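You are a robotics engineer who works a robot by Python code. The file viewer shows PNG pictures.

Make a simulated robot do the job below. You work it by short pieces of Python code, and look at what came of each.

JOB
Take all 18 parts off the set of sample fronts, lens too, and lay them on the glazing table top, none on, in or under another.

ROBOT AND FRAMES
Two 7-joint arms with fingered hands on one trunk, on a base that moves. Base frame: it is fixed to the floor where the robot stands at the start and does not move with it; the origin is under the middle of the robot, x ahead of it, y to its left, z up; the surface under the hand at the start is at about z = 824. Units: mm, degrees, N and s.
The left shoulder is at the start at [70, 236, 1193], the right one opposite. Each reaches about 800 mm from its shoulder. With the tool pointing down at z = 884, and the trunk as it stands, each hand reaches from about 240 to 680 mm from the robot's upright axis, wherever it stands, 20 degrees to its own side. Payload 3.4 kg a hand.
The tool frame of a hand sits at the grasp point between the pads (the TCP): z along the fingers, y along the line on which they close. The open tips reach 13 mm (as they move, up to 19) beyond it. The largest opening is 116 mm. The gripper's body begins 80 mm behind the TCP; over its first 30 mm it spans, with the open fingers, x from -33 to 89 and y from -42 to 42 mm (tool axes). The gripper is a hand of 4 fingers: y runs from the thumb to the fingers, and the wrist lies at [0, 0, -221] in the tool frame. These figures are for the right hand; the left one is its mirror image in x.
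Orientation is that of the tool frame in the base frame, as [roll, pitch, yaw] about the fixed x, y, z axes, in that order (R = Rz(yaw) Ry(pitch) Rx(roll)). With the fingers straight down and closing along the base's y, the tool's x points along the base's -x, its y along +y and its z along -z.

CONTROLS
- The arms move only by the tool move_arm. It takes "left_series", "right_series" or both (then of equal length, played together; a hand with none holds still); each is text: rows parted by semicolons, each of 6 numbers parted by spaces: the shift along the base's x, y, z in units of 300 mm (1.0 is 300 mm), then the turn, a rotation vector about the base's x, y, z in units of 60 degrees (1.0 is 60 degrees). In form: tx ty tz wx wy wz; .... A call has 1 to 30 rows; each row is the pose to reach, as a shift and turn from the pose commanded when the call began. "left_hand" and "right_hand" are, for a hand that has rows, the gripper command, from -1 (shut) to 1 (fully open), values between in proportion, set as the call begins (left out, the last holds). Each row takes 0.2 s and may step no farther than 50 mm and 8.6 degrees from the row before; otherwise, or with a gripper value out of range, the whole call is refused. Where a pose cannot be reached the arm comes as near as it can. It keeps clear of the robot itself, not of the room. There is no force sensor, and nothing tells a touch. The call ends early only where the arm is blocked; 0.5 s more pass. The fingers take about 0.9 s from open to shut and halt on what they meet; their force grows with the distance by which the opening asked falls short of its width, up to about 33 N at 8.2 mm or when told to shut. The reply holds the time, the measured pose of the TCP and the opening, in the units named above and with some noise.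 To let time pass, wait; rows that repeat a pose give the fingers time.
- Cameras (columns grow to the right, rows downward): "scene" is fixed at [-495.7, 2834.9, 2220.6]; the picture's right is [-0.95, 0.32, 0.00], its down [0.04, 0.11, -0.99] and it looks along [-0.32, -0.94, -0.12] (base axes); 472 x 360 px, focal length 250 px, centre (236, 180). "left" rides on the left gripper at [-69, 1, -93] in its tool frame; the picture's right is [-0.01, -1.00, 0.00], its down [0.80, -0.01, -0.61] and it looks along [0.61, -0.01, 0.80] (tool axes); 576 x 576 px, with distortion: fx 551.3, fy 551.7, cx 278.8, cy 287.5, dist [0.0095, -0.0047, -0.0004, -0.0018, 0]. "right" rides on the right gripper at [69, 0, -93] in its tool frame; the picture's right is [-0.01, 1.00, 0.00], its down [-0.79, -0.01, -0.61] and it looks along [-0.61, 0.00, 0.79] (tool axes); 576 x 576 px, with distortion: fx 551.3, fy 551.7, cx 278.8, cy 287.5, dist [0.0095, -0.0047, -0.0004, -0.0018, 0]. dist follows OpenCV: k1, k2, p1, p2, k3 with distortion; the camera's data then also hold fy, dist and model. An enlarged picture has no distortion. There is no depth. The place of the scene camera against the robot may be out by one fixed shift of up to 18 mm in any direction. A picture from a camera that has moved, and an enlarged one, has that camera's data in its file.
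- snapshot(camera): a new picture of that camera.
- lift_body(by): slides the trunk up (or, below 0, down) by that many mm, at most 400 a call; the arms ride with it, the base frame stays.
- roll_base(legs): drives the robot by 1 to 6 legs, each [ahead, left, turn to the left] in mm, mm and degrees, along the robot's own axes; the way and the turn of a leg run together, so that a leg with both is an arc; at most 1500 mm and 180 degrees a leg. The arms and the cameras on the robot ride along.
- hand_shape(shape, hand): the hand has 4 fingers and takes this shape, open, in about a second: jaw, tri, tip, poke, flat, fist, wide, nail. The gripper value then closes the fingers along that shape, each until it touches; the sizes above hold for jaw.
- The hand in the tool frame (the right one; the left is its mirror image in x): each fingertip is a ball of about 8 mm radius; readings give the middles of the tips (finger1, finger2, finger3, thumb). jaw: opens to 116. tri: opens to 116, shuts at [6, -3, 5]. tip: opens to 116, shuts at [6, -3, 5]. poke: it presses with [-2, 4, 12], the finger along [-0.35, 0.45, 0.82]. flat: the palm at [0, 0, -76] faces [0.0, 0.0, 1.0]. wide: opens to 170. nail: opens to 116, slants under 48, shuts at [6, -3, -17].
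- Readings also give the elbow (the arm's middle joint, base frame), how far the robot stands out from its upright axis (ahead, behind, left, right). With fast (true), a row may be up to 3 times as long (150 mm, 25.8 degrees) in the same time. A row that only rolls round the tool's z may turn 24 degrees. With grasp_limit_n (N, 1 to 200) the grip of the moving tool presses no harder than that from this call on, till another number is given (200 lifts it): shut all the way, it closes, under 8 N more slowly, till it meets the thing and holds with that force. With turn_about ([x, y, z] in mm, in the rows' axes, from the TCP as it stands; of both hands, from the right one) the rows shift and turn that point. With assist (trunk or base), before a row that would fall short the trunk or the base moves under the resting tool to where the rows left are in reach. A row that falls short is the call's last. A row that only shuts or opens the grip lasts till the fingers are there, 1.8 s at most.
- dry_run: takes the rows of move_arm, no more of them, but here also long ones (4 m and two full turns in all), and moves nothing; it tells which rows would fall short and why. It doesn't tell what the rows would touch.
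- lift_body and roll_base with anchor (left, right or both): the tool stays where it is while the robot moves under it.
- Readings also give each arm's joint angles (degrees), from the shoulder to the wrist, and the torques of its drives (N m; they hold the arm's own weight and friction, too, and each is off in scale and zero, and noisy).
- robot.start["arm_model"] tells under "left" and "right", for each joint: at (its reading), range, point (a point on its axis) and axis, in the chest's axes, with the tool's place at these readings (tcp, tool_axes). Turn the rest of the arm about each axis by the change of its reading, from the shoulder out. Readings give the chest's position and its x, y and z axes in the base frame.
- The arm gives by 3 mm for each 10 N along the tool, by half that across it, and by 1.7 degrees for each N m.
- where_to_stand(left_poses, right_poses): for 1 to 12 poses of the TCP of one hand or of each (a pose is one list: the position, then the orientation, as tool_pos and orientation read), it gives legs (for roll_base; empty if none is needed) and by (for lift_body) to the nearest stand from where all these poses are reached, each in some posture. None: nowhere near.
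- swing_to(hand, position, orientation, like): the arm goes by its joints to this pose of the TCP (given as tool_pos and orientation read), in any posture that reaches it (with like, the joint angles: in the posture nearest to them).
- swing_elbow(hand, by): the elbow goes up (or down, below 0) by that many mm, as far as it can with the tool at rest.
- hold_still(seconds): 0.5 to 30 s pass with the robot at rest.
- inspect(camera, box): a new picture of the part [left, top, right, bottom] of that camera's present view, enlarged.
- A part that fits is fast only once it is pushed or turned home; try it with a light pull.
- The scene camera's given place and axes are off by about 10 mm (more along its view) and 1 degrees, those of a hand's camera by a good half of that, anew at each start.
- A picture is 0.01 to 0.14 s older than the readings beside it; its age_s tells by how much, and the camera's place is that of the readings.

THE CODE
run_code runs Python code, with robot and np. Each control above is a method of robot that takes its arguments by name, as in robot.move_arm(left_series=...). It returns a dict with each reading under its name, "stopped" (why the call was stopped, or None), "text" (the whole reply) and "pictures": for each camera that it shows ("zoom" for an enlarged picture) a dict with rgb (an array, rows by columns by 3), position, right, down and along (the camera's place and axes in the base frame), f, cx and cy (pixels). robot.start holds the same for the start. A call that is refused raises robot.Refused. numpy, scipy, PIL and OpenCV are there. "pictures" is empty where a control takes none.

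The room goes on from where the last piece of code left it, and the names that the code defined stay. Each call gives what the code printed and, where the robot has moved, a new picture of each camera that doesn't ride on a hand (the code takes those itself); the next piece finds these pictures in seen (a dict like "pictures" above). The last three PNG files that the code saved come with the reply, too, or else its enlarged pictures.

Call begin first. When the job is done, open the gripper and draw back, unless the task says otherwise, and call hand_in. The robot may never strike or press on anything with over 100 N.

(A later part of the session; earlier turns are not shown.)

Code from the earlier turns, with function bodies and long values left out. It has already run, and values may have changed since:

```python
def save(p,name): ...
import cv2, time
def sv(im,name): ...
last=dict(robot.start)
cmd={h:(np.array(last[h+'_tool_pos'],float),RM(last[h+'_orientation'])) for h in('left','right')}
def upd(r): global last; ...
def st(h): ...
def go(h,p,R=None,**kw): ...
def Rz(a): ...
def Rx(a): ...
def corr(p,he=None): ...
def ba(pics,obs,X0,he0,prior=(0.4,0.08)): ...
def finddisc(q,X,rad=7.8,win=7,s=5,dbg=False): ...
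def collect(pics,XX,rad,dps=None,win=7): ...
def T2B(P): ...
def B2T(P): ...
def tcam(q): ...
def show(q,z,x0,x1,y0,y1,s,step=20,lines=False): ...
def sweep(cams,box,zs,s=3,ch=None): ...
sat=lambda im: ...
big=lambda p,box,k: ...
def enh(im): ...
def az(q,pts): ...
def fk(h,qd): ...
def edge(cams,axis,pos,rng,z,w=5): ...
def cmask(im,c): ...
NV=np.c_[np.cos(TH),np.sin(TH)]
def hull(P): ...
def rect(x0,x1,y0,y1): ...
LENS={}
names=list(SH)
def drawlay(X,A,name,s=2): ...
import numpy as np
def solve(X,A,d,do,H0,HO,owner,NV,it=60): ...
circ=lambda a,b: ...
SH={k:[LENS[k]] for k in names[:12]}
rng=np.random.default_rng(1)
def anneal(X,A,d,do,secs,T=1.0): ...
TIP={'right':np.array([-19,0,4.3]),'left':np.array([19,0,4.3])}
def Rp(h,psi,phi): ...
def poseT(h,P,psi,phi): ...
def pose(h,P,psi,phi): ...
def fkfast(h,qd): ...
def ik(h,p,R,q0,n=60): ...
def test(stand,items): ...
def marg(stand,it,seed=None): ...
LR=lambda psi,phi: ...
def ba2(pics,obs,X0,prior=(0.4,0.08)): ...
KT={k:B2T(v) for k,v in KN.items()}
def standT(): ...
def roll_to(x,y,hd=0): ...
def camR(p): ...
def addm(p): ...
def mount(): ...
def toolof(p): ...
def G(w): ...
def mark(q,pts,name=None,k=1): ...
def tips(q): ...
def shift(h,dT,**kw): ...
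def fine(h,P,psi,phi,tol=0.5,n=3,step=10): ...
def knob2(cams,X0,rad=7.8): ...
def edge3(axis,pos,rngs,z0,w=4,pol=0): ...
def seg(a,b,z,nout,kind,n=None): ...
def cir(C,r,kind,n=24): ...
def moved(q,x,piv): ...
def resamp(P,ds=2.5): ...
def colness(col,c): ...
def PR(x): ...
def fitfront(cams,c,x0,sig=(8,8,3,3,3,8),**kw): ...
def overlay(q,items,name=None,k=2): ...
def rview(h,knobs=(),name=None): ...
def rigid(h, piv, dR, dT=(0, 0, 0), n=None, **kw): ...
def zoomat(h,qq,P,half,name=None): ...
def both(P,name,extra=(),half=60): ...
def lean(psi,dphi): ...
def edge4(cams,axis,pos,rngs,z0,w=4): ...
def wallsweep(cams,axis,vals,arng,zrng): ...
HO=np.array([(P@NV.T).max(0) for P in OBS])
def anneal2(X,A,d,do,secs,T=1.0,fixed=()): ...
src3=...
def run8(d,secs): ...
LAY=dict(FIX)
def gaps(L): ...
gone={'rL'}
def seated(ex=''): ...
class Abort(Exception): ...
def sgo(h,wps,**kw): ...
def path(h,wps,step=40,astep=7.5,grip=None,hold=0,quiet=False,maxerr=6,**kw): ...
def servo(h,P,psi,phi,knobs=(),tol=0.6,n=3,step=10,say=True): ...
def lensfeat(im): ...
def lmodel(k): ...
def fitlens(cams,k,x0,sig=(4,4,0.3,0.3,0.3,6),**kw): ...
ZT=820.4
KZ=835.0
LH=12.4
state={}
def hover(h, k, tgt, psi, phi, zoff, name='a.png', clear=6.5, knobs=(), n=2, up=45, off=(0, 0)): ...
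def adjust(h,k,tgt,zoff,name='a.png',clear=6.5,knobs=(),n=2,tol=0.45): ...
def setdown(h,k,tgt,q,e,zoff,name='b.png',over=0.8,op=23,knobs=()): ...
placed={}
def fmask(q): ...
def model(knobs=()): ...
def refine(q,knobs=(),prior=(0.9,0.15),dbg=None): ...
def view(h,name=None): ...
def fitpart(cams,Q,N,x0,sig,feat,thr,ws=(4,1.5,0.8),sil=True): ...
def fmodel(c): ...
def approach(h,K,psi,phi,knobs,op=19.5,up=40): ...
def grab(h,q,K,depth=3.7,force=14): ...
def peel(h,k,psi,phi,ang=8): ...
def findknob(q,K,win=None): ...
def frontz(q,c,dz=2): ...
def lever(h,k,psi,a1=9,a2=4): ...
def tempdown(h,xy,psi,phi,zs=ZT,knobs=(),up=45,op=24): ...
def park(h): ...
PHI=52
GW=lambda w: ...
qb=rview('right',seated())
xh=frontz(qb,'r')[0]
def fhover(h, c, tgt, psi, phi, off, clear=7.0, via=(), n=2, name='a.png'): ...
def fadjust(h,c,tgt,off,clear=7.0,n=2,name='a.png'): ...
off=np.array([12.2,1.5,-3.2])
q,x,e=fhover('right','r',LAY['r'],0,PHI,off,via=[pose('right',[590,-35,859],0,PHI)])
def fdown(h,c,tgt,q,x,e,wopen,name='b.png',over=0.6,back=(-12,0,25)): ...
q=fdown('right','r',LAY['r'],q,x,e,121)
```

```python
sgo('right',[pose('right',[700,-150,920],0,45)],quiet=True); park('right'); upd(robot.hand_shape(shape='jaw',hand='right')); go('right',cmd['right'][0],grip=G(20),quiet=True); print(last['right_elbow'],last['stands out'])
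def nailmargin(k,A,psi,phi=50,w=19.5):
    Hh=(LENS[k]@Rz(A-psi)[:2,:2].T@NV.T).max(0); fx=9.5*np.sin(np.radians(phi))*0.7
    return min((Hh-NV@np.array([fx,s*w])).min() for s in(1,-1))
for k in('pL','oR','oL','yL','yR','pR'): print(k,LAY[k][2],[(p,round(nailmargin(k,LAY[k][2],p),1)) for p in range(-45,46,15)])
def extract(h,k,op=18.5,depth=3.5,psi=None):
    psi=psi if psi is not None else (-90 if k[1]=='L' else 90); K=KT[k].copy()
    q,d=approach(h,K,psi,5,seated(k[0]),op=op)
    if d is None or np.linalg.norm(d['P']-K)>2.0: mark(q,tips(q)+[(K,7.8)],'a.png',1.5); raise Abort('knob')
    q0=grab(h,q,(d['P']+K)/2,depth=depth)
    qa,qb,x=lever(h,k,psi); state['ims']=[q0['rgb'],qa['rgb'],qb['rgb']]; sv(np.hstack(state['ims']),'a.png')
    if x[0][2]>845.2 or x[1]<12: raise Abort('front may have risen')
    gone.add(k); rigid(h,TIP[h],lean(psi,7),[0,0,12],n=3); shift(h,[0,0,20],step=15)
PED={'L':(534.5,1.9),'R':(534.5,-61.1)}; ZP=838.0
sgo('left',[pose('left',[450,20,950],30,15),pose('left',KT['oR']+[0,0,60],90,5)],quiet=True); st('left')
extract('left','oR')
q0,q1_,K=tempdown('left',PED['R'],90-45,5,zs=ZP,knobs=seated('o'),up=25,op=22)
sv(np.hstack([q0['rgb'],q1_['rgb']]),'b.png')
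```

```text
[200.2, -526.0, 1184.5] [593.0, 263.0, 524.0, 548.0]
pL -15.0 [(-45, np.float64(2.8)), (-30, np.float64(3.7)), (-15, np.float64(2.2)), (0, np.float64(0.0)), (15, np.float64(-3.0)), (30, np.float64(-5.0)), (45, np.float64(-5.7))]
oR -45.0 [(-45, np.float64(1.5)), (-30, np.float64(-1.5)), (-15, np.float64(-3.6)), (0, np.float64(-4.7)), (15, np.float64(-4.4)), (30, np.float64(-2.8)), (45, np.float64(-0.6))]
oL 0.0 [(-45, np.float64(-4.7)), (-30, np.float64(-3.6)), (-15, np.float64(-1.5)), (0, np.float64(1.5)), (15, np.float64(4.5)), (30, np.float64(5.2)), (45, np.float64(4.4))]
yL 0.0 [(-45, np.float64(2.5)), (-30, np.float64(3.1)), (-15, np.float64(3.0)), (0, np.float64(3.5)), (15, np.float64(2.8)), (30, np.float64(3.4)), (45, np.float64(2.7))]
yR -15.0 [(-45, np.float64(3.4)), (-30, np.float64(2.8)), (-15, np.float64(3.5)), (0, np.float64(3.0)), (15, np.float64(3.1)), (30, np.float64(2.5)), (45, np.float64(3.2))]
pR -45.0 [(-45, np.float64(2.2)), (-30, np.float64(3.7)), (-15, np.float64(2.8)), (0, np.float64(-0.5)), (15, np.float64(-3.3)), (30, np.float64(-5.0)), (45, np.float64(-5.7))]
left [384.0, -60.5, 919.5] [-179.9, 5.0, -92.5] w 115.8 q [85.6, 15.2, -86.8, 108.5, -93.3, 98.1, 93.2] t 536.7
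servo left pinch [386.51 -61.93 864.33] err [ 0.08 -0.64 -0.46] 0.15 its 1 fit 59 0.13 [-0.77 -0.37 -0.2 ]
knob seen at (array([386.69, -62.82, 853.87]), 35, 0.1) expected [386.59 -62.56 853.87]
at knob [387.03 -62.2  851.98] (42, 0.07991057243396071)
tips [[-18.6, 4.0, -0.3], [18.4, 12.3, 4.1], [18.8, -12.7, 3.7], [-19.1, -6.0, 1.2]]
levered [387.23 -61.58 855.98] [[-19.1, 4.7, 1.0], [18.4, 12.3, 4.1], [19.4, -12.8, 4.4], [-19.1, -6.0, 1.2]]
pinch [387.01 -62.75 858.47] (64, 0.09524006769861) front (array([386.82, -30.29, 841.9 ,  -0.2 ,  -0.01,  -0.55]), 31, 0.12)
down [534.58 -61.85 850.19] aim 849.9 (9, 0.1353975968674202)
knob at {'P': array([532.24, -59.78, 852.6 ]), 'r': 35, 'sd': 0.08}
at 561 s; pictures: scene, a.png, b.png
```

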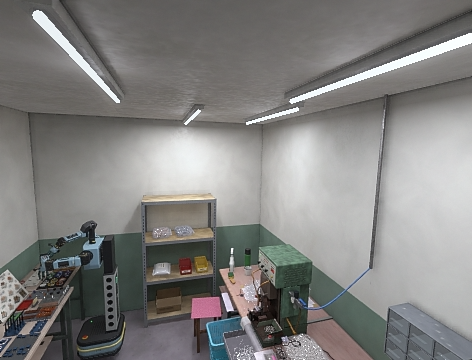

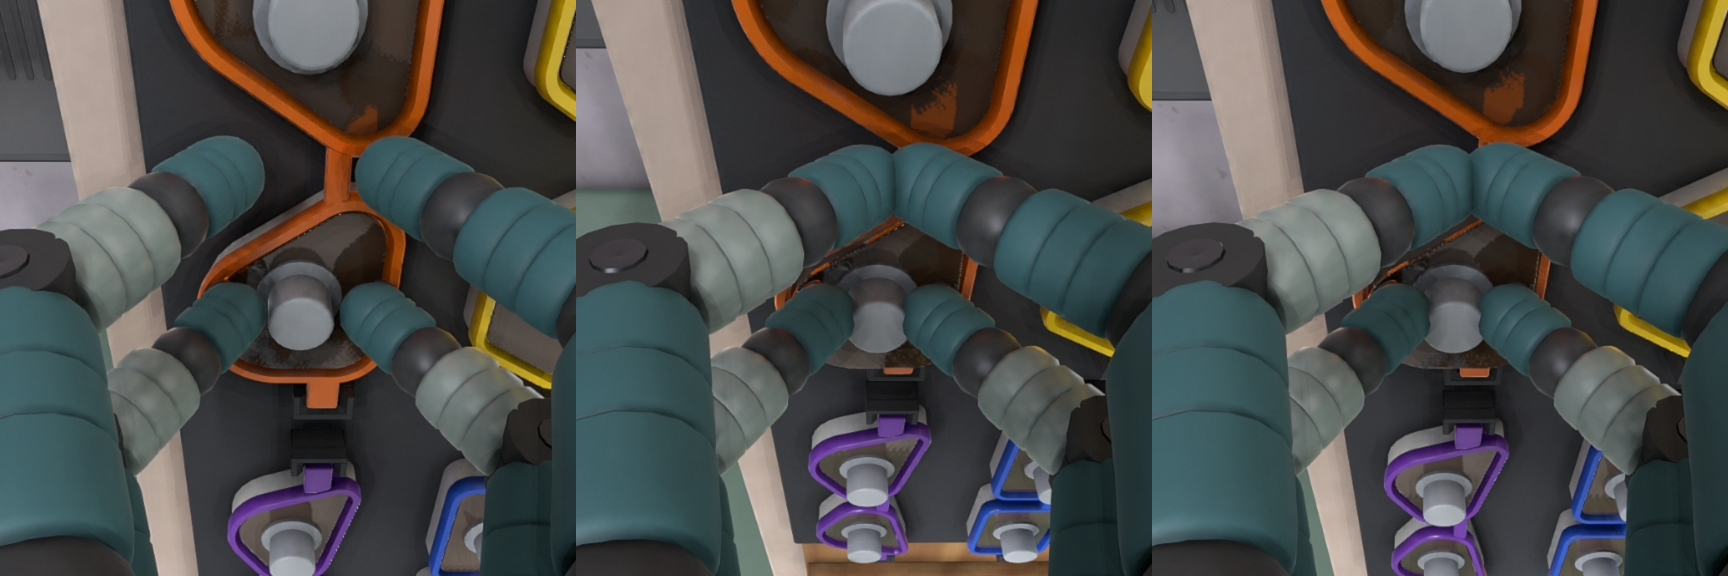

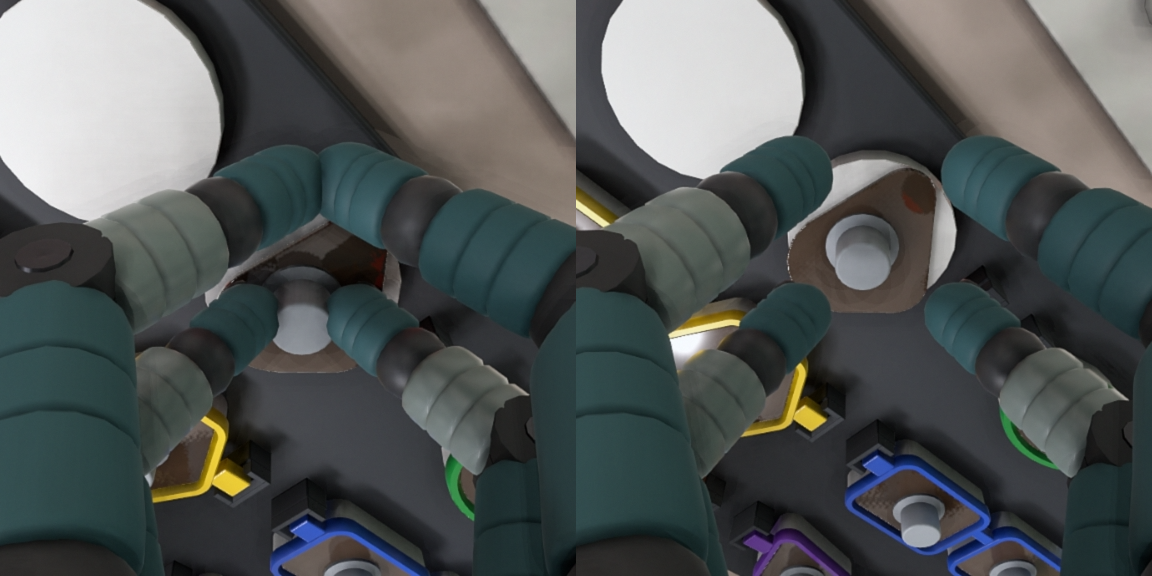

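```python
def Hof(k,pos,grow=0): return [((P@Rz(pos[2])[:2,:2].T+pos[:2])@NV.T).max(0)+grow for P in SH[k]]
def replan(ks,d,secs,fixed):
    Hk=np.array([(LENS[n]@NV.T).max(0) for n in ks]); ow=np.arange(len(ks)); Ho=np.vstack([HO]+[Hof(k,np.array(v),d-3) for k,v in fixed.items()])
    angs=list(range(-60,91,15)); NM={(k,a):(max(nailmargin(k,a,p) for p in(-15,-5,5)),max(nailmargin(k,a,p) for p in(-30,-15,0,15,30))) for k in ks for a in angs}
    def cost(X,A,e): return e+sum(2*max(0,2.2-NM[(k,int(a))][0 if x[0]>690 else 1]) for k,x,a in zip(ks,X,A))
    slots=np.array([(772,40),(760,-9),(665,40),(650,-9),(605,40),(596,-12)],float); best=None; t0=time.time(); n=len(ks)
    while time.time()-t0<secs:
        X=slots[rng.permutation(6)][:n]; A=np.array([rng.choice(angs) for _ in ks],float); X,e,_=solve(X,A,d,3,Hk,Ho,ow,NV,40); e=cost(X,A,e)
        for it in range(250):
            X2,A2=X.copy(),A.copy(); i=rng.integers(n); u=rng.random()
            if u<0.6: A2[i]=rng.choice(angs)
            elif u<0.85: j=rng.integers(n); X2[[i,j]]=X2[[j,i]]
            else: X2[i]+=rng.normal(0,10,2)
            X2,e2,_=solve(X2,A2,d,3,Hk,Ho,ow,NV,30); e2=cost(X2,A2,e2)
            if e2<e: X,A,e=X2,A2,e2
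        tot=e+0.003*np.abs(A).sum()
        if best is None or tot<best[0]: best=(tot,e,X,A)
    return best
exec(src3.replace('64.0','63.0').replace('772.5','771'))
ks=['pL','oR','oL','yL','yR','pR']; b=replan(ks,8,35,placed); print(b[:2])
LAY.update({k:tuple(np.round(v,1).tolist()) for k,v in placed.items()}); LAY.update({n:(round(float(x[0]),1),round(float(x[1]),1),float(a)) for n,x,a in zip(ks,b[2],b[3])})
for k in ks: print(k,LAY[k],[(p,round(float(nailmargin(k,LAY[k][2],p)),1)) for p in range(-30,31,15)])
print(gaps(LAY)); drawlay(np.array([LAY[n][:2] for n in names]),[LAY[n][2] for n in names],'a.png')
```

```text
(np.float64(1.841184253794624), np.float64(1.4361842537946239))
pL (759.7, -16.9, -15.0) [(-30, 3.7), (-15, 2.2), (0, 0.0), (15, -3.0), (30, -5.0)]
oR (770.8, 36.9, 60.0) [(-30, 2.3), (-15, 1.6), (0, 2.4), (15, 4.4), (30, 5.2)]
oL (612.9, 38.0, 0.0) [(-30, -3.6), (-15, -1.5), (0, 1.5), (15, 4.5), (30, 5.2)]
yL (599.1, -8.8, 0.0) [(-30, 3.1), (-15, 3.0), (0, 3.5), (15, 2.8), (30, 3.4)]
yR (668.7, 35.5, -30.0) [(-30, 3.5), (-15, 3.0), (0, 3.1), (15, 2.5), (30, 3.2)]
pR (647.9, -11.1, 30.0) [(-30, -5.7), (-15, -5.0), (0, -3.0), (15, 0.0), (30, 2.2)]
[(1.2, 'oR', 'edge'), (1.2, 'rR', 'edge'), (1.3, 'p', 'edge'), (1.5, 'gL', 'board'), (1.5, 'gR', 'board'), (2.3, 'bL', 'board'), (2.3, 'bR', 'board'), (2.5, 'o', 'board'), (2.5, 'rL', 'board'), (2.5, 'y', 'board'), (2.6, 'r', 'board'), (2.8, 'pL', 'board'), (3.0, 'yL', 'board'), (4.7, 'y', 'r'), (6.0, 'g', 'b'), (6.0, 'o', 'y'), (6.0, 'p', 'o'), (7.3, 'pL', 'oR'), (7.5, 'bR', 'bL'), (7.5, 'gL', 'bR'), (7.6, 'gR', 'gL'), (7.8, 'pL', 'r'), (7.9, 'oR', 'rR'), (8.0, 'pR', 'rL'), (8.0, 'pR', 'yR'), (8.2, 'pR', 'oL'), (8.3, 'oL', 'yL'), (8.3, 'yR', 'rR'), (8.4, 'pR', 'yL'), (8.6, 'oL', 'yR')]
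at 561 s; pictures: a.png
```

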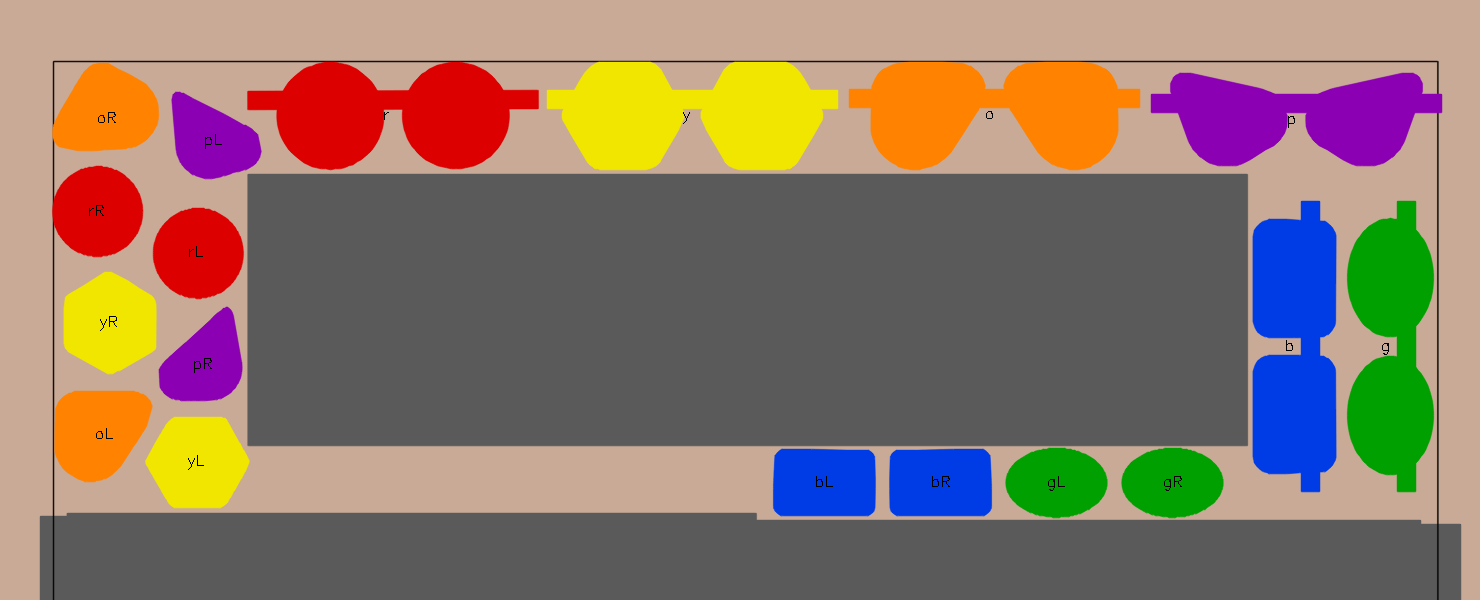

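```python
def regrasp(h,k,K,psi,phi,A,op=18.5,depth=3.2,knobs=()):
    q,d=approach(h,K,psi,phi,knobs,op=op,up=35)
    if d is None or np.linalg.norm(d['P']-K)>3: mark(q,tips(q)+[(K,7.8)],'a.png',1.5); raise Abort('knob')
    x=fitlens([q],k,[d['P'][0],d['P'][1],K[2]-LH,0,0,A],sig=(0.5,0.5,0.3,0.1,0.1,6)); print('lens on stand',x)
    q2=grab(h,q,d['P'],depth=depth); shift(h,[0,0,10],step=4); shift(h,[0,0,12],step=12)
    return q2,x[0][5]-psi
x=fitlens([q1_],'oR',[K[0],K[1],K[2]-LH,0,0,-45],sig=(0.5,0.5,0.3,0.1,0.1,6)); print(x); A0=x[0][5]
LAY['oR']=(770.3,36.9,60.)
psi=A0-55
sgo('left',[pose('left',K+[0,0,50],-30,25),pose('left',K+[0,0,45],psi,57)],quiet=True); st('left')
q2,rel=regrasp('left','oR',K,psi,57,A0,knobs=seated()); st('left')
save(q2,'b.png')
psi2=60-rel
sgo('left',[pose('left',[570,-30,890],-50,57),pose('left',[660,20,890],psi2,57)],step=25); print(last['left_elbow'])
sgo('left',[pose('left',[762,37,860],psi2,57)],step=20); print(last['left_elbow'],last['stands out'])
q,e=hover('left','oR',LAY['oR'],psi2,57,3.0,up=15,off=(-1,0)); print(last['stands out'])
```

```text
(array([531.5 , -59.8 , 840.28,  -0.01,  -0.  , -45.36]), 35, 0.17)
left [528.3, -90.0, 915.8] [180.0, 57.1, 76.8] w 21.3 q [65.6, 30.5, -73.2, 79.2, -59.4, 61.0, -159.5] t 566.0
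servo left pinch [532.77 -59.65 862.34] err [-0.53 -0.13  0.26] 0.12 its 1 fit 40 0.3 [ 0.34 -0.94  2.02]
knob seen at (array([532.05, -59.87, 852.6 ]), 35, 0.1) expected [532.24 -59.78 852.6 ]
lens on stand (array([531.68, -59.96, 840.23,  -0.  ,   0.  , -46.97]), 20, 0.09)
at knob [531.71 -58.82 848.41] (21, 0.10831250976985063)
tips [[-18.8, 11.0, 4.0], [19.1, 13.9, 5.8], [19.8, -14.2, 6.0], [-18.8, -11.1, 4.7]]
left [525.6, -93.0, 889.7] [-179.9, 57.1, 76.9] w 6.8 q [64.2, 30.1, -75.1, 77.9, -58.8, 59.1, -162.3] t 574.9
left [668.3, -9.2, 908.7] [-179.9, 57.0, -176.1] w 6.2 q [73.6, 22.3, -90.2, 92.1, -163.0, 76.0, -2.0] t 578.5
[364.7, 257.1, 1069.3]
left [770.9, 1.6, 878.4] [179.8, 56.9, -176.2] w 6.2 q [78.8, 9.6, -99.8, 57.2, -153.5, 52.7, -5.0] t 580.4
[379.6, 200.9, 1085.3] [768.0, 263.0, 324.0, 549.0]
lens [773.24  36.59 827.14  58.54] 9 0.19 pinch [771.61  36.31 837.5 ] fit 0 0 err [-2.94  0.31  1.  ] 1.5
Traceback (most recent call last):
  File "code85", line 17, in <module>
    q,e=hover('left','oR',LAY['oR'],psi2,57,3.0,up=15,off=(-1,0)); print(last['stands out'])
        ~~~~~^^^^^^^^^^^^^^^^^^^^^^^^^^^^^^^^^^^^^^^^^^^^^^^^^^^^
  File "code62", line 23, in hover
    return adjust(h,k,tgt,zoff,name,clear,knobs,n)
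  File "code62", line 29, in adjust
    if m<15 or np.linalg.norm(e)>7 or abs(dy)>12: overlay(q,[(lmodel(k)[0],x)],name); raise Abort('lens fit')
                                                                                      ^^^^^^^^^^^^^^^^^^^^^^^
Abort: lens fit
at 583 s; pictures: scene, b.png, a.png
```

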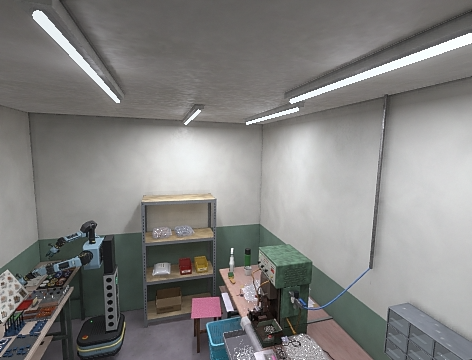

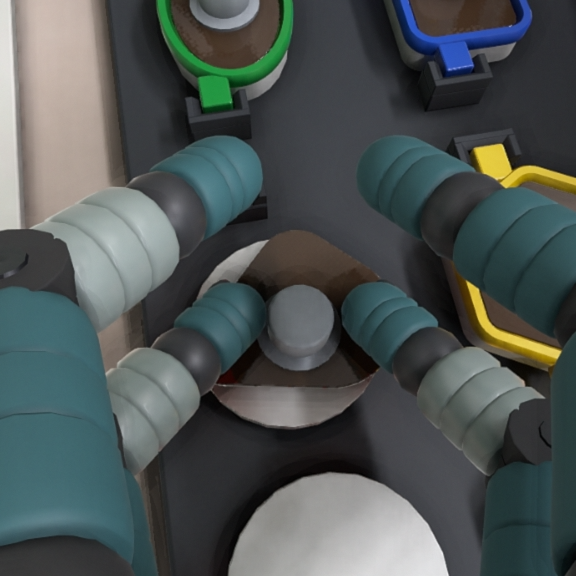

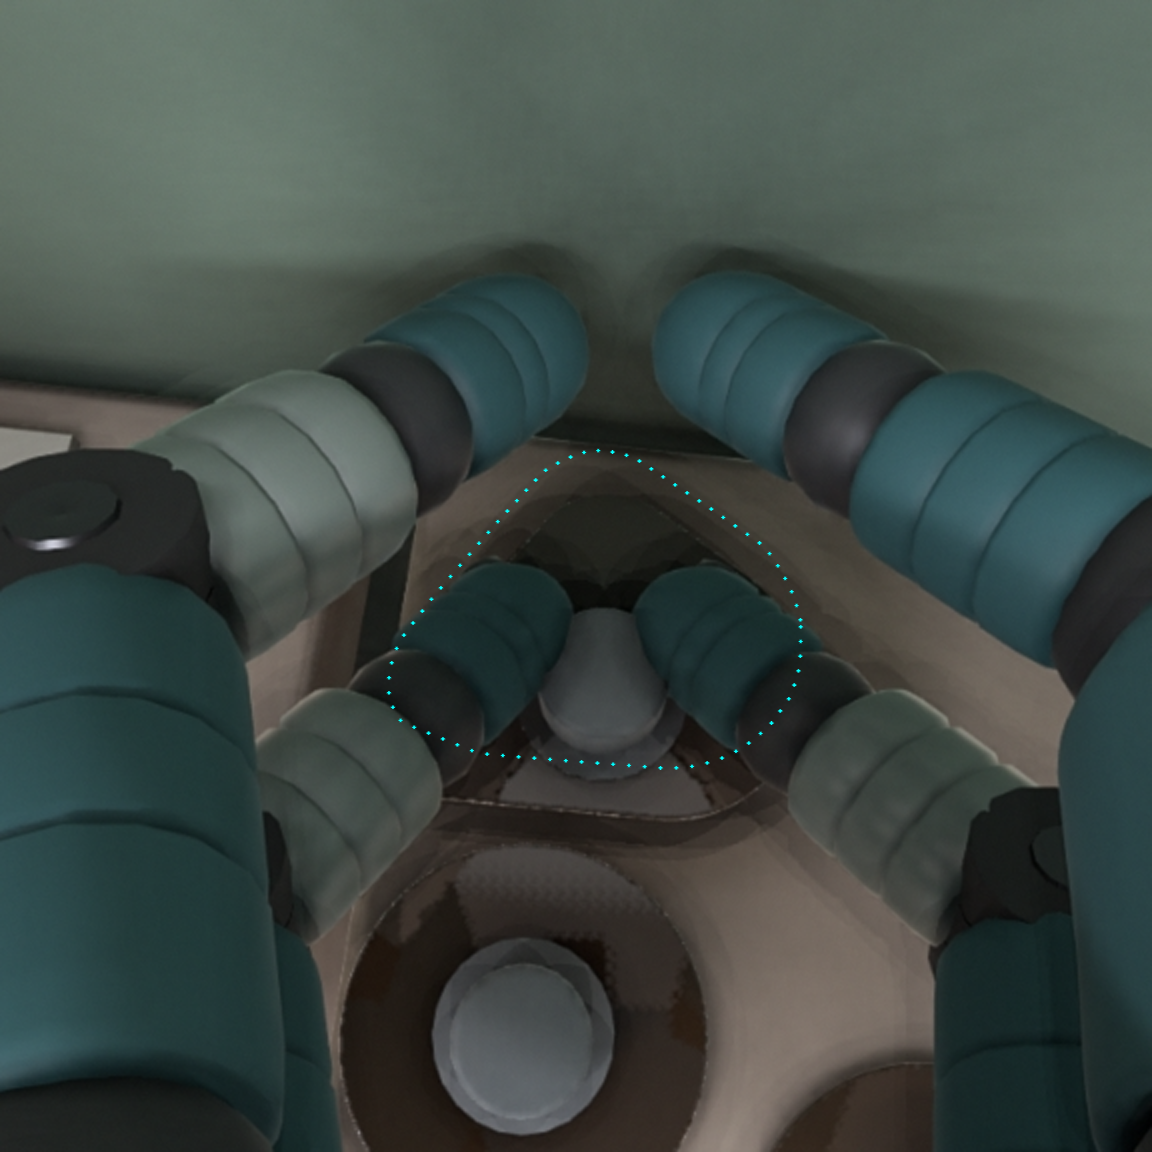

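```python
print(last['left_fingertips'],last['stands out'],last['left_joint torques'])
shift('left',[0.5,0,-6.3],step=2,hold=1); q0=view('left'); print(q0['pinch'])
go('left',cmd['left'][0],grip=G(20),hold=1,quiet=True); q1_=view('left')
shift('left',[-2,0,9],step=4); shift('left',[-25,0,30],step=12); q=rview('left'); print(q['fit'])
d=findknob(q,[766,36.5,KZ]); print(d)
def lensfeat(im):
    b=im.mean(2); ref=np.percentile(b,85); return np.clip(0.9*ref-b,0,0.5*ref)/ref*150
x=fitlens([q],'oR',[d['P'][0],d['P'][1],ZT+2,0,0,60],sig=(0.5,0.5,0.3,0.1,0.1,6)); print(x)
sv(np.hstack([q0['rgb'],q1_['rgb'],overlay(q,[(lmodel('oR')[0],x[0])],k=1)]),'a.png')
```

```text
[[-18.8, 11.0, 4.0], [18.7, 12.2, 4.3], [19.3, -10.9, 4.1], [-18.8, -11.1, 4.7]] [776.0, 263.0, 308.0, 549.0] [14.51, -0.74, 4.24, -1.87, -0.77, -0.08, 0.25]
[770.44  38.02 832.72]
(0, 0, array([0., 0., 0., 0., 0., 0.]), array([9., 9., 9., 9., 9., 9.]))
{'P': array([765.18,  36.02, 835.  ]), 'r': 38, 'sd': 0.1}
(array([765.2 ,  35.43, 822.38,  -0.  ,  -0.  ,  55.98]), 34, 0.2)
at 590 s; pictures: scene, a.png
```

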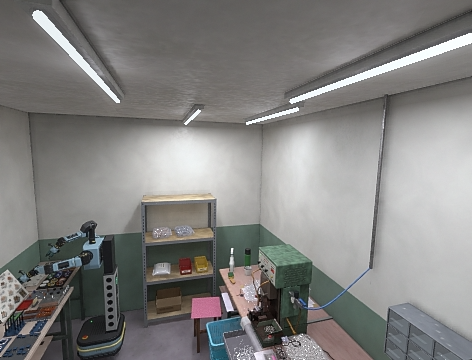

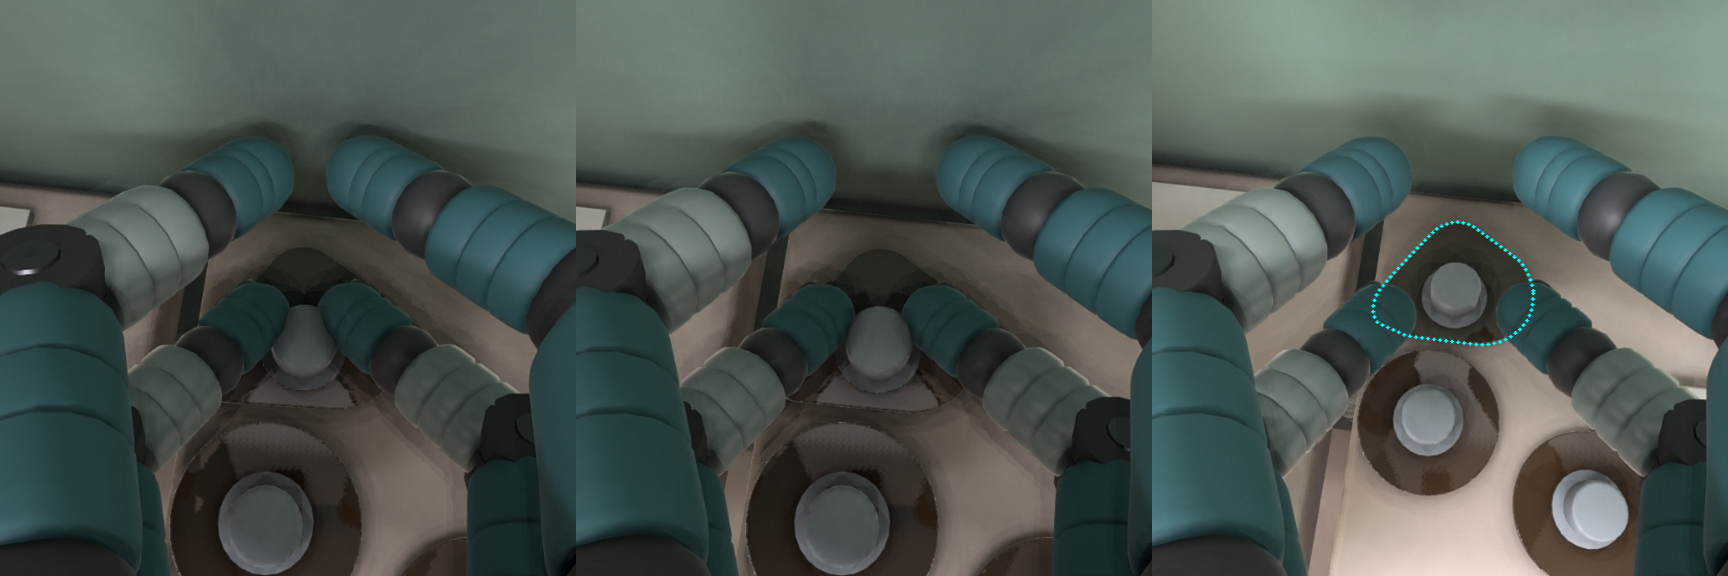

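```python
_refine=refine
def refine(q,knobs=(),prior=(0.9,0.15),dbg=None):
    im=np.asarray(q['rgb']).astype(np.float32); g=np.clip(185/np.percentile(im.mean(2),90),1,2.0)
    q2=dict(q); q2['rgb']=im*g; c=_refine(q2,knobs,prior,None); c['rgb']=q['rgb']; return c
def push(h,K,Knew,phi=50,knobs=(),z=None):
    K=np.array(K,float); dv=np.array(Knew[:2])-K[:2]; L=np.linalg.norm(dv); u=np.r_[dv/L,0]; psi=np.degrees(np.arctan2(u[1],u[0]))
    P=K-u*16.5; P[2]=K[2]+8
    sgo(h,[pose(h,P+[0,0,20],psi,phi)],grip=G(4),quiet=True); sgo(h,[pose(h,P,psi,phi)],step=10,quiet=True); q=servo(h,P,psi,phi,knobs,n=1)
    P[2]=K[2]-1.7; shift(h,P-q['pinch'],step=3,hold=1); q=rview(h,knobs); print('start',q['pinch'],last[h+'_fingertips'])
    goal=np.r_[Knew[:2],P[2]]-u*12.3; shift(h,(goal-q['pinch'])*[1,1,0.5],step=1.2,hold=1); q1=rview(h,knobs); print('end',q1['pinch'])
    shift(h,-u*3+[0,0,6],step=3); shift(h,-u*12+[0,0,25],step=12,grip=G(50)); return q1,rview(h,knobs)
def check(q,k,g,name=None,extra=()):
    d=findknob(q,[g[0],g[1],KZ]); P=d['P'] if d else g
    x=fitlens([q],k,[P[0],P[1],ZT+2,0,0,g[2]],sig=(0.5,0.5,0.3,0.1,0.1,6)); placed[k]=((x[0][0]+P[0])/2,(x[0][1]+P[1])/2,x[0][5]); print(k,'at',np.array(placed[k]),x[1:],q['fit'][:2])
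    if name: sv(np.hstack([overlay(c,[],k=1.5) for c in extra]+[overlay(q,[(lmodel(k)[0],x[0])],k=1.5)]),name)
q=refine(q); print(q['fit']); check(q,'oR',(765.2,35.6,56)); check(q,'rR',placed['rR'])
qa,q=push('left',np.r_[placed['oR'][:2],KZ],(770.5,36.6))
check(q,'oR',(770.3,36.6,56),'a.png',[qa]); check(q,'rR',placed['rR']); LAY.update({k:tuple(np.round(v,1).tolist()) for k,v in placed.items()}); print(gaps(LAY)[:18])
```

```text
(11, 0.18674484225465424, array([-0.2 ,  1.1 ,  0.05,  0.04,  0.01, -0.02]), array([0.49, 0.29, 0.8 , 0.15, 0.15, 0.13]))
oR at [765.    36.89  55.57] (34, 0.18) (11, 0.18674484225465424)
rR at [723.99  41.24  -0.09] (45, 0.04) (11, 0.18674484225465424)
servo left pinch [748.82  38.75 842.4 ] err [-0.3  -0.98  0.6 ] 0.11 its 1 fit 10 0.18 [-0.76  0.19 -0.34]
start [748.43  37.87 833.18] [[-19.2, 10.3, 5.2], [18.7, 9.2, 5.7], [18.8, -10.5, 5.6], [-19.5, -9.9, 4.6]]
end [758.26  36.46 833.97]
oR at [770.63  35.57  60.75] (27, 0.09) (26, 0.19940909189811376)
rR at [723.87  41.08  -0.21] (64, 0.05) (26, 0.19940909189811376)
[(1.3, 'p', 'edge'), (1.5, 'gL', 'board'), (1.5, 'gR', 'board'), (1.5, 'rR', 'edge'), (2.3, 'bL', 'board'), (2.3, 'bR', 'board'), (2.5, 'o', 'board'), (2.5, 'rL', 'board'), (2.5, 'y', 'board'), (2.6, 'r', 'board'), (2.8, 'pL', 'board'), (3.0, 'yL', 'board'), (4.7, 'y', 'r'), (6.0, 'g', 'b'), (6.0, 'o', 'y'), (6.0, 'p', 'o'), (6.1, 'pL', 'oR'), (7.5, 'bR', 'bL')]
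at 601 s; pictures: scene, a.png
```

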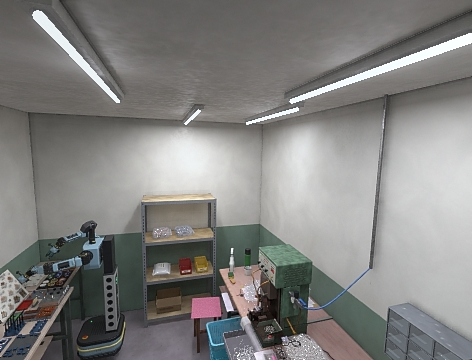

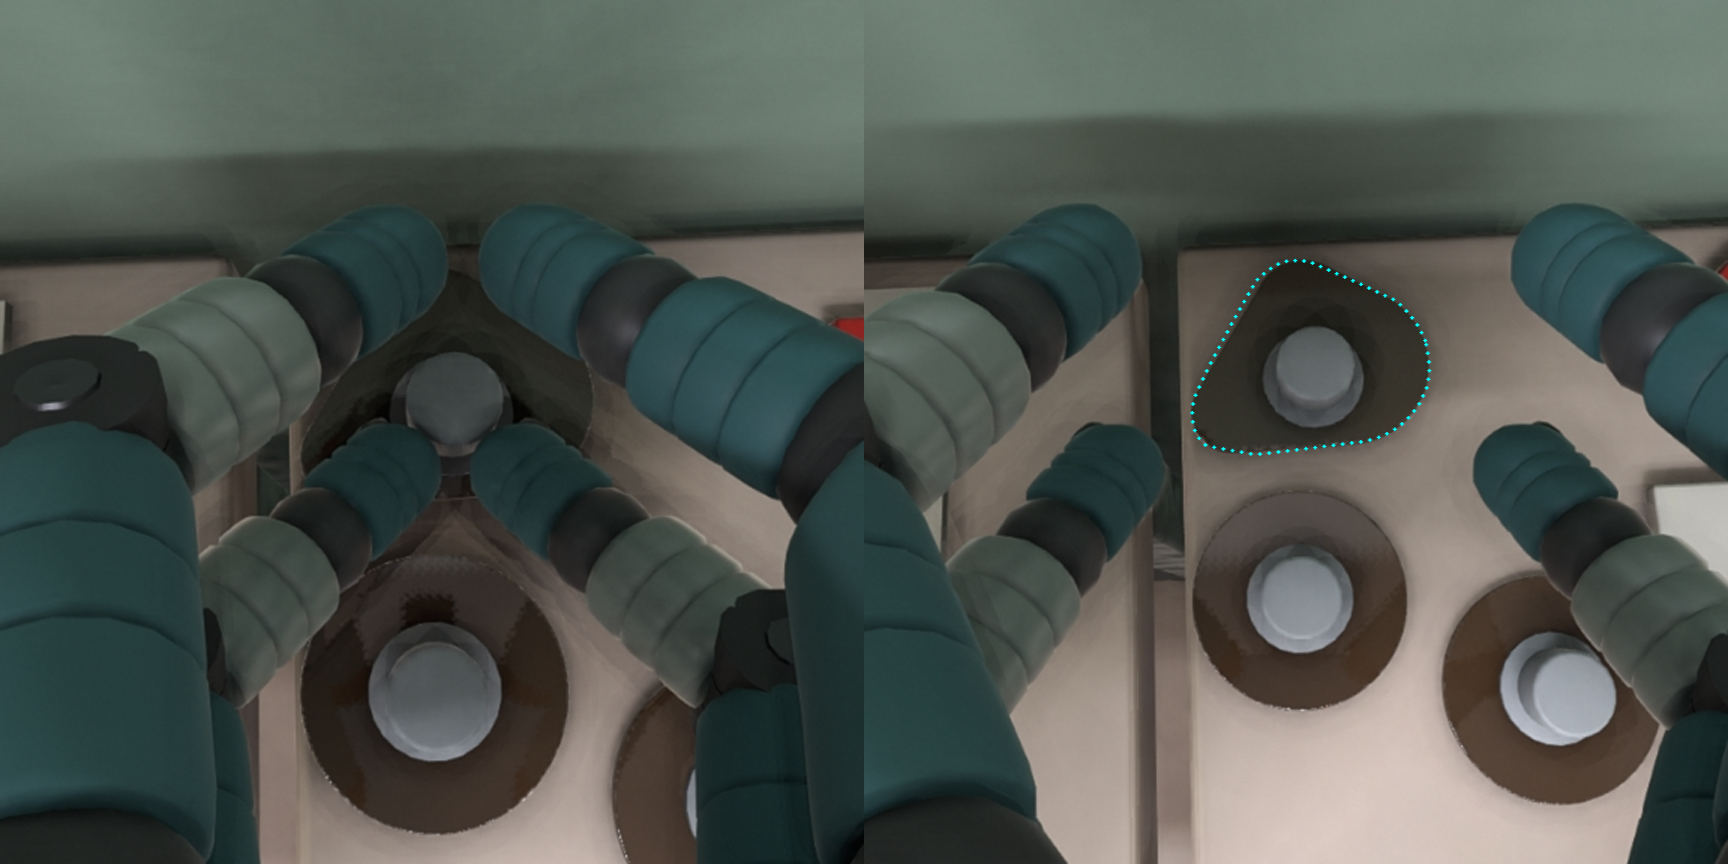

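```python
sgo('left',[pose('left',[620,10,930],-10,35),pose('left',KT['pL']+[40,0,70],-77,5)],quiet=True); st('left')
extract('left','pL',op=15.5,psi=-77)
q0,q1_,K=tempdown('left',PED['R'],-77-15,5,zs=ZP,knobs=seated('p'),up=25,op=20)
sv(np.hstack([q0['rgb'],q1_['rgb']]),'b.png')
```

```text
left [421.7, -206.0, 928.1] [-179.8, 4.6, 100.1] w 49.3 q [93.5, -8.4, -93.2, 76.4, -86.4, 82.4, -82.7] t 604.3
servo left pinch [ 386.48 -169.87  863.33] err [0.08 1.31 0.51] 0.33 its 2 fit 46 0.05 [-0.38 -0.    0.04]
knob seen at (array([ 386.5 , -168.83,  853.84]), 28, 0.1) expected [ 386.56 -168.56  853.84]
at knob [ 386.86 -168.83  852.8 ] (36, 0.036752216663898545)
tips [[-19.2, 3.1, 0.5], [18.9, 12.5, 3.6], [18.6, -13.3, 4.2], [-18.9, -6.2, 2.1]]
levered [ 386.08 -168.57  855.42] [[-18.0, 3.3, 1.8], [18.9, 12.5, 3.6], [18.6, -13.3, 4.2], [-19.2, -6.4, 0.8]]
pinch [ 387.25 -166.75  858.88] (31, 0.09561653336554671) front (array([ 386.56, -199.98,  843.07,    0.33,   -0.08,   -0.26]), 26, 0.07)
down [534.64 -61.16 848.19] aim 849.9 (31, 0.21760529933321773)
knob at {'P': array([531.04, -59.25, 852.6 ]), 'r': 35, 'sd': 0.13}
at 633 s; pictures: scene, a.png, b.png
```

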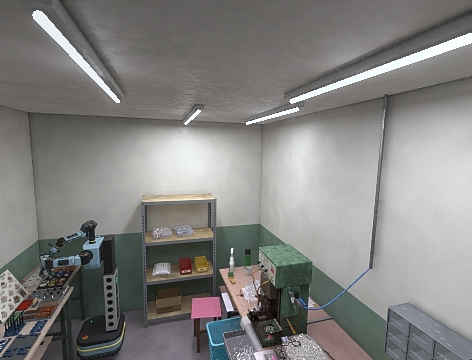

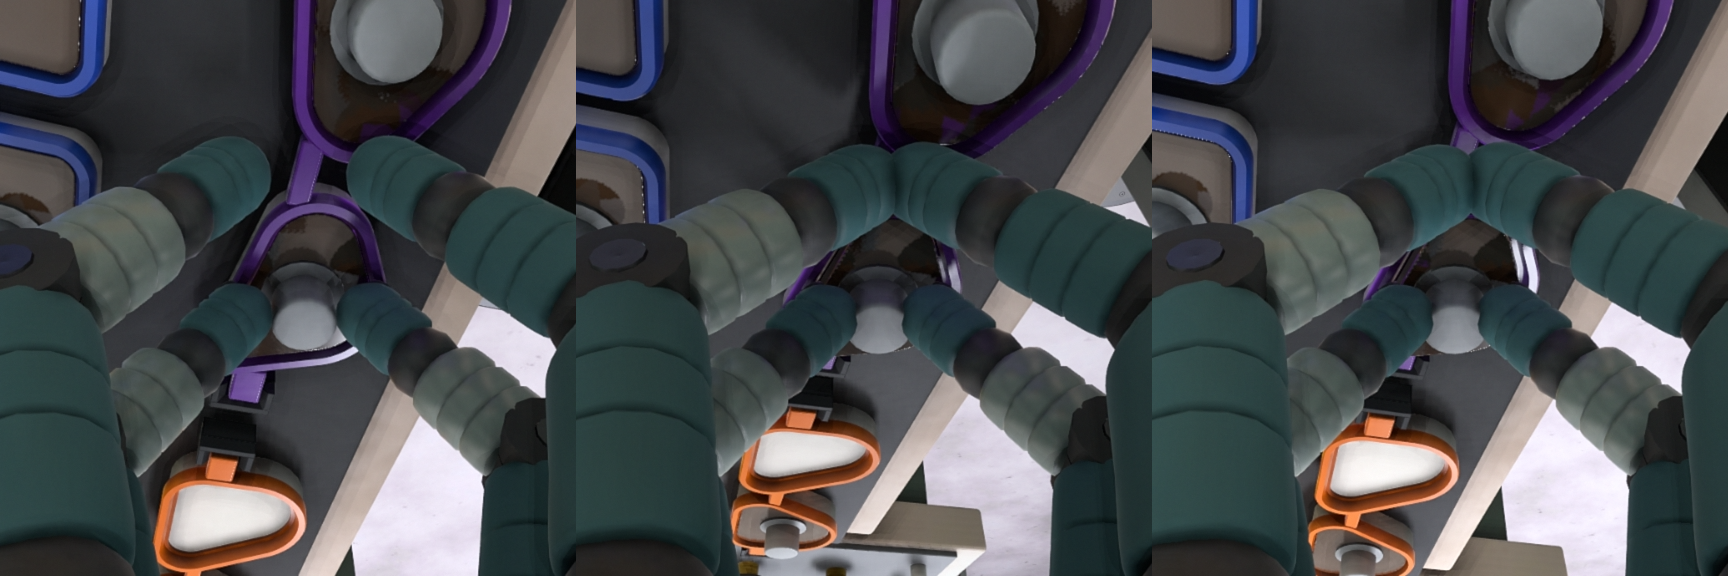

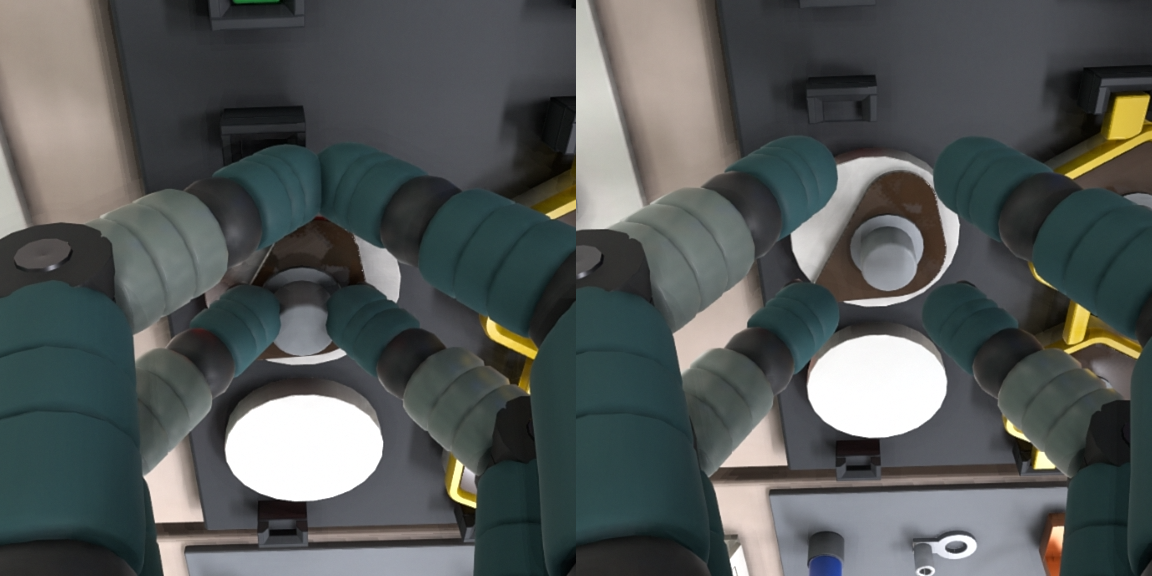

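```python
ZP=837.3
def adjust(h,k,tgt,zoff,name='a.png',clear=6.5,knobs=(),n=2,tol=0.5):
    for i in range(n+1):
        q=rview(h,knobs); fw=q['RT'][:,2]*[1,1,0]; fw/=np.linalg.norm(fw); best=None
        for b_ in(0.5,-2.5,-5.5):
            d=findknob(q,q['pinch']+fw*b_+[0,0,zoff]); P=d['P'] if d else q['pinch']+fw*b_
            c=fitlens([q],k,[P[0],P[1],q['pinch'][2]+zoff-LH-0.5,0,0,tgt[2]],sig=(1.5,1.5,0.7,0.5,0.5,4),ws=(2.5,1.5,0.8))
            if best is None or c[1]*(0.5-c[2])>best[1]*(0.5-best[2]): best=c
        x,m,r_=best
        e=np.array([tgt[0]-x[0],tgt[1]-x[1],KZ-zoff+clear-q['pinch'][2]]); dy=0 if k[0]=='r' else tgt[2]-x[5]
        print('lens',x[[0,1,2,5]],m,r_,'pinch',q['pinch'],'fit',q['fit'][0],round(q['fit'][1],2),'err',e,round(dy,1))
        if m<10 or np.linalg.norm(e)>7 or abs(dy)>12: overlay(q,[(lmodel(k)[0],x)],name); raise Abort('lens fit')
        if (np.linalg.norm(e[:2])<tol and abs(dy)<1.5) or i==n: break
        rigid(h,TIP[h],Rz(dy if abs(dy)>1 else 0),[e[0],e[1],e[2] if abs(e[2])>1 else 0])
    overlay(q,[(lmodel(k)[0],x)],name,k=1.5); return q,e
def setdown(h,k,tgt,q,e,zoff,name='b.png',over=0.3,op=20,knobs=()):
    shift(h,[e[0]*0.7,e[1]*0.7,KZ-zoff-over-q['pinch'][2]],step=2,hold=1); q0=rview(h,knobs); print('down',q0['pinch'],'aim',KZ-zoff)
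    if q0['pinch'][2]>KZ-zoff+1.0 and q0['fit'][0]>15:
        shift(h,[0,0,-min(1.2,q0['pinch'][2]-KZ+zoff)],step=2,hold=1); q0=rview(h,knobs); print('down',q0['pinch'])
    go(h,cmd[h][0],grip=G(op),hold=1,quiet=True)
    shift(h,[0,0,10],step=3); fw=q0['RT'][:,2]*[1,1,0]; shift(h,np.array([0,0,22])-fw*10,step=12); go(h,cmd[h][0],grip=G(45),quiet=True); q=rview(h,knobs)
    check(q,k,tgt,name,[q0]); return q
def regrasp(h,k,K,psi,phi,A,op=18.5,depth=3.3,knobs=()):
    q,d=approach(h,K,psi,phi,knobs,op=op,up=35)
    if d is None or np.linalg.norm(d['P']-K)>3: mark(q,tips(q)+[(K,7.8)],'a.png',1.5); raise Abort('knob')
    x=fitlens([q],k,[d['P'][0],d['P'][1],K[2]-LH,0,0,A],sig=(0.5,0.5,0.3,0.1,0.1,6)); print('lens on stand',x)
    q2=grab(h,q,d['P']-Rz(psi)[:,0]*1.0,depth=depth); shift(h,[0,0,10],step=4); shift(h,[0,0,12],step=12); q3=view(h)
    sv(np.hstack([q2['rgb'],q3['rgb']]),'b.png'); t=last[h+'_fingertips']; print('held',[abs(v[1]) for v in t if v[0]*TIP[h][0]>0])
    return q2,x[0][5]-psi
def yawon(q,k,K,A):
    x=fitlens([q],k,[K[0],K[1],K[2]-LH,0,0,A],sig=(0.5,0.5,0.3,0.1,0.1,6)); print('on stand',x); return x[0][5]
K[2]=ZP+14.6; A0=yawon(q1_,'pL',K,-15); LAY['pL']=(760,-17.6,-15.)
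psi=A0-7
sgo('left',[pose('left',K+[0,0,45],psi,45)],quiet=True)
q2,rel=regrasp('left','pL',K,psi,45,A0,knobs=seated())
q,e=hover('left','pL',LAY['pL'],-15-rel,45,3.0,up=25); print(last['stands out'])
```

```text
on stand (array([531.55, -59.21, 839.47,  -0.  ,   0.  , -16.02]), 30, 0.05)
servo left pinch [531.38 -59.37 862.1 ] err [-0.34  0.12 -0.2 ] 0.06 its 1 fit 60 0.09 [ 0.01  0.76 -0.28]
knob seen at (array([531.43, -59.47, 851.9 ]), 39, 0.1) expected [531.04 -59.25 851.9 ]
lens on stand (array([531.54, -59.41, 839.29,  -0.  ,   0.  , -16.15]), 40, 0.29)
at knob [526.98 -58.77 849.52] (32, 0.08141556868226671)
tips [[-19.1, 3.7, 0.1], [19.1, 12.8, 5.2], [19.8, -12.9, 3.6], [-17.7, -6.9, 0.4]]
held [12.8, 12.9]
lens [762.9  -18.17 827.16 -13.93] 16 0.07 pinch [761.59 -17.35 837.04] fit 9 0.27 err [-2.9   0.57  1.46] -1.1
lens [758.88 -17.95 829.29 -14.22] 16 0.04 pinch [757.54 -17.15 839.17] fit 10 0.11 err [ 1.12  0.35 -0.67] -0.8
lens [760.19 -17.1  829.05 -14.1 ] 16 0.04 pinch [758.85 -16.31 838.93] fit 9 0.12 err [-0.19 -0.5  -0.43] -0.9
[764.0, 263.0, 297.0, 549.0]
at 668 s; pictures: scene, b.png, a.png
```

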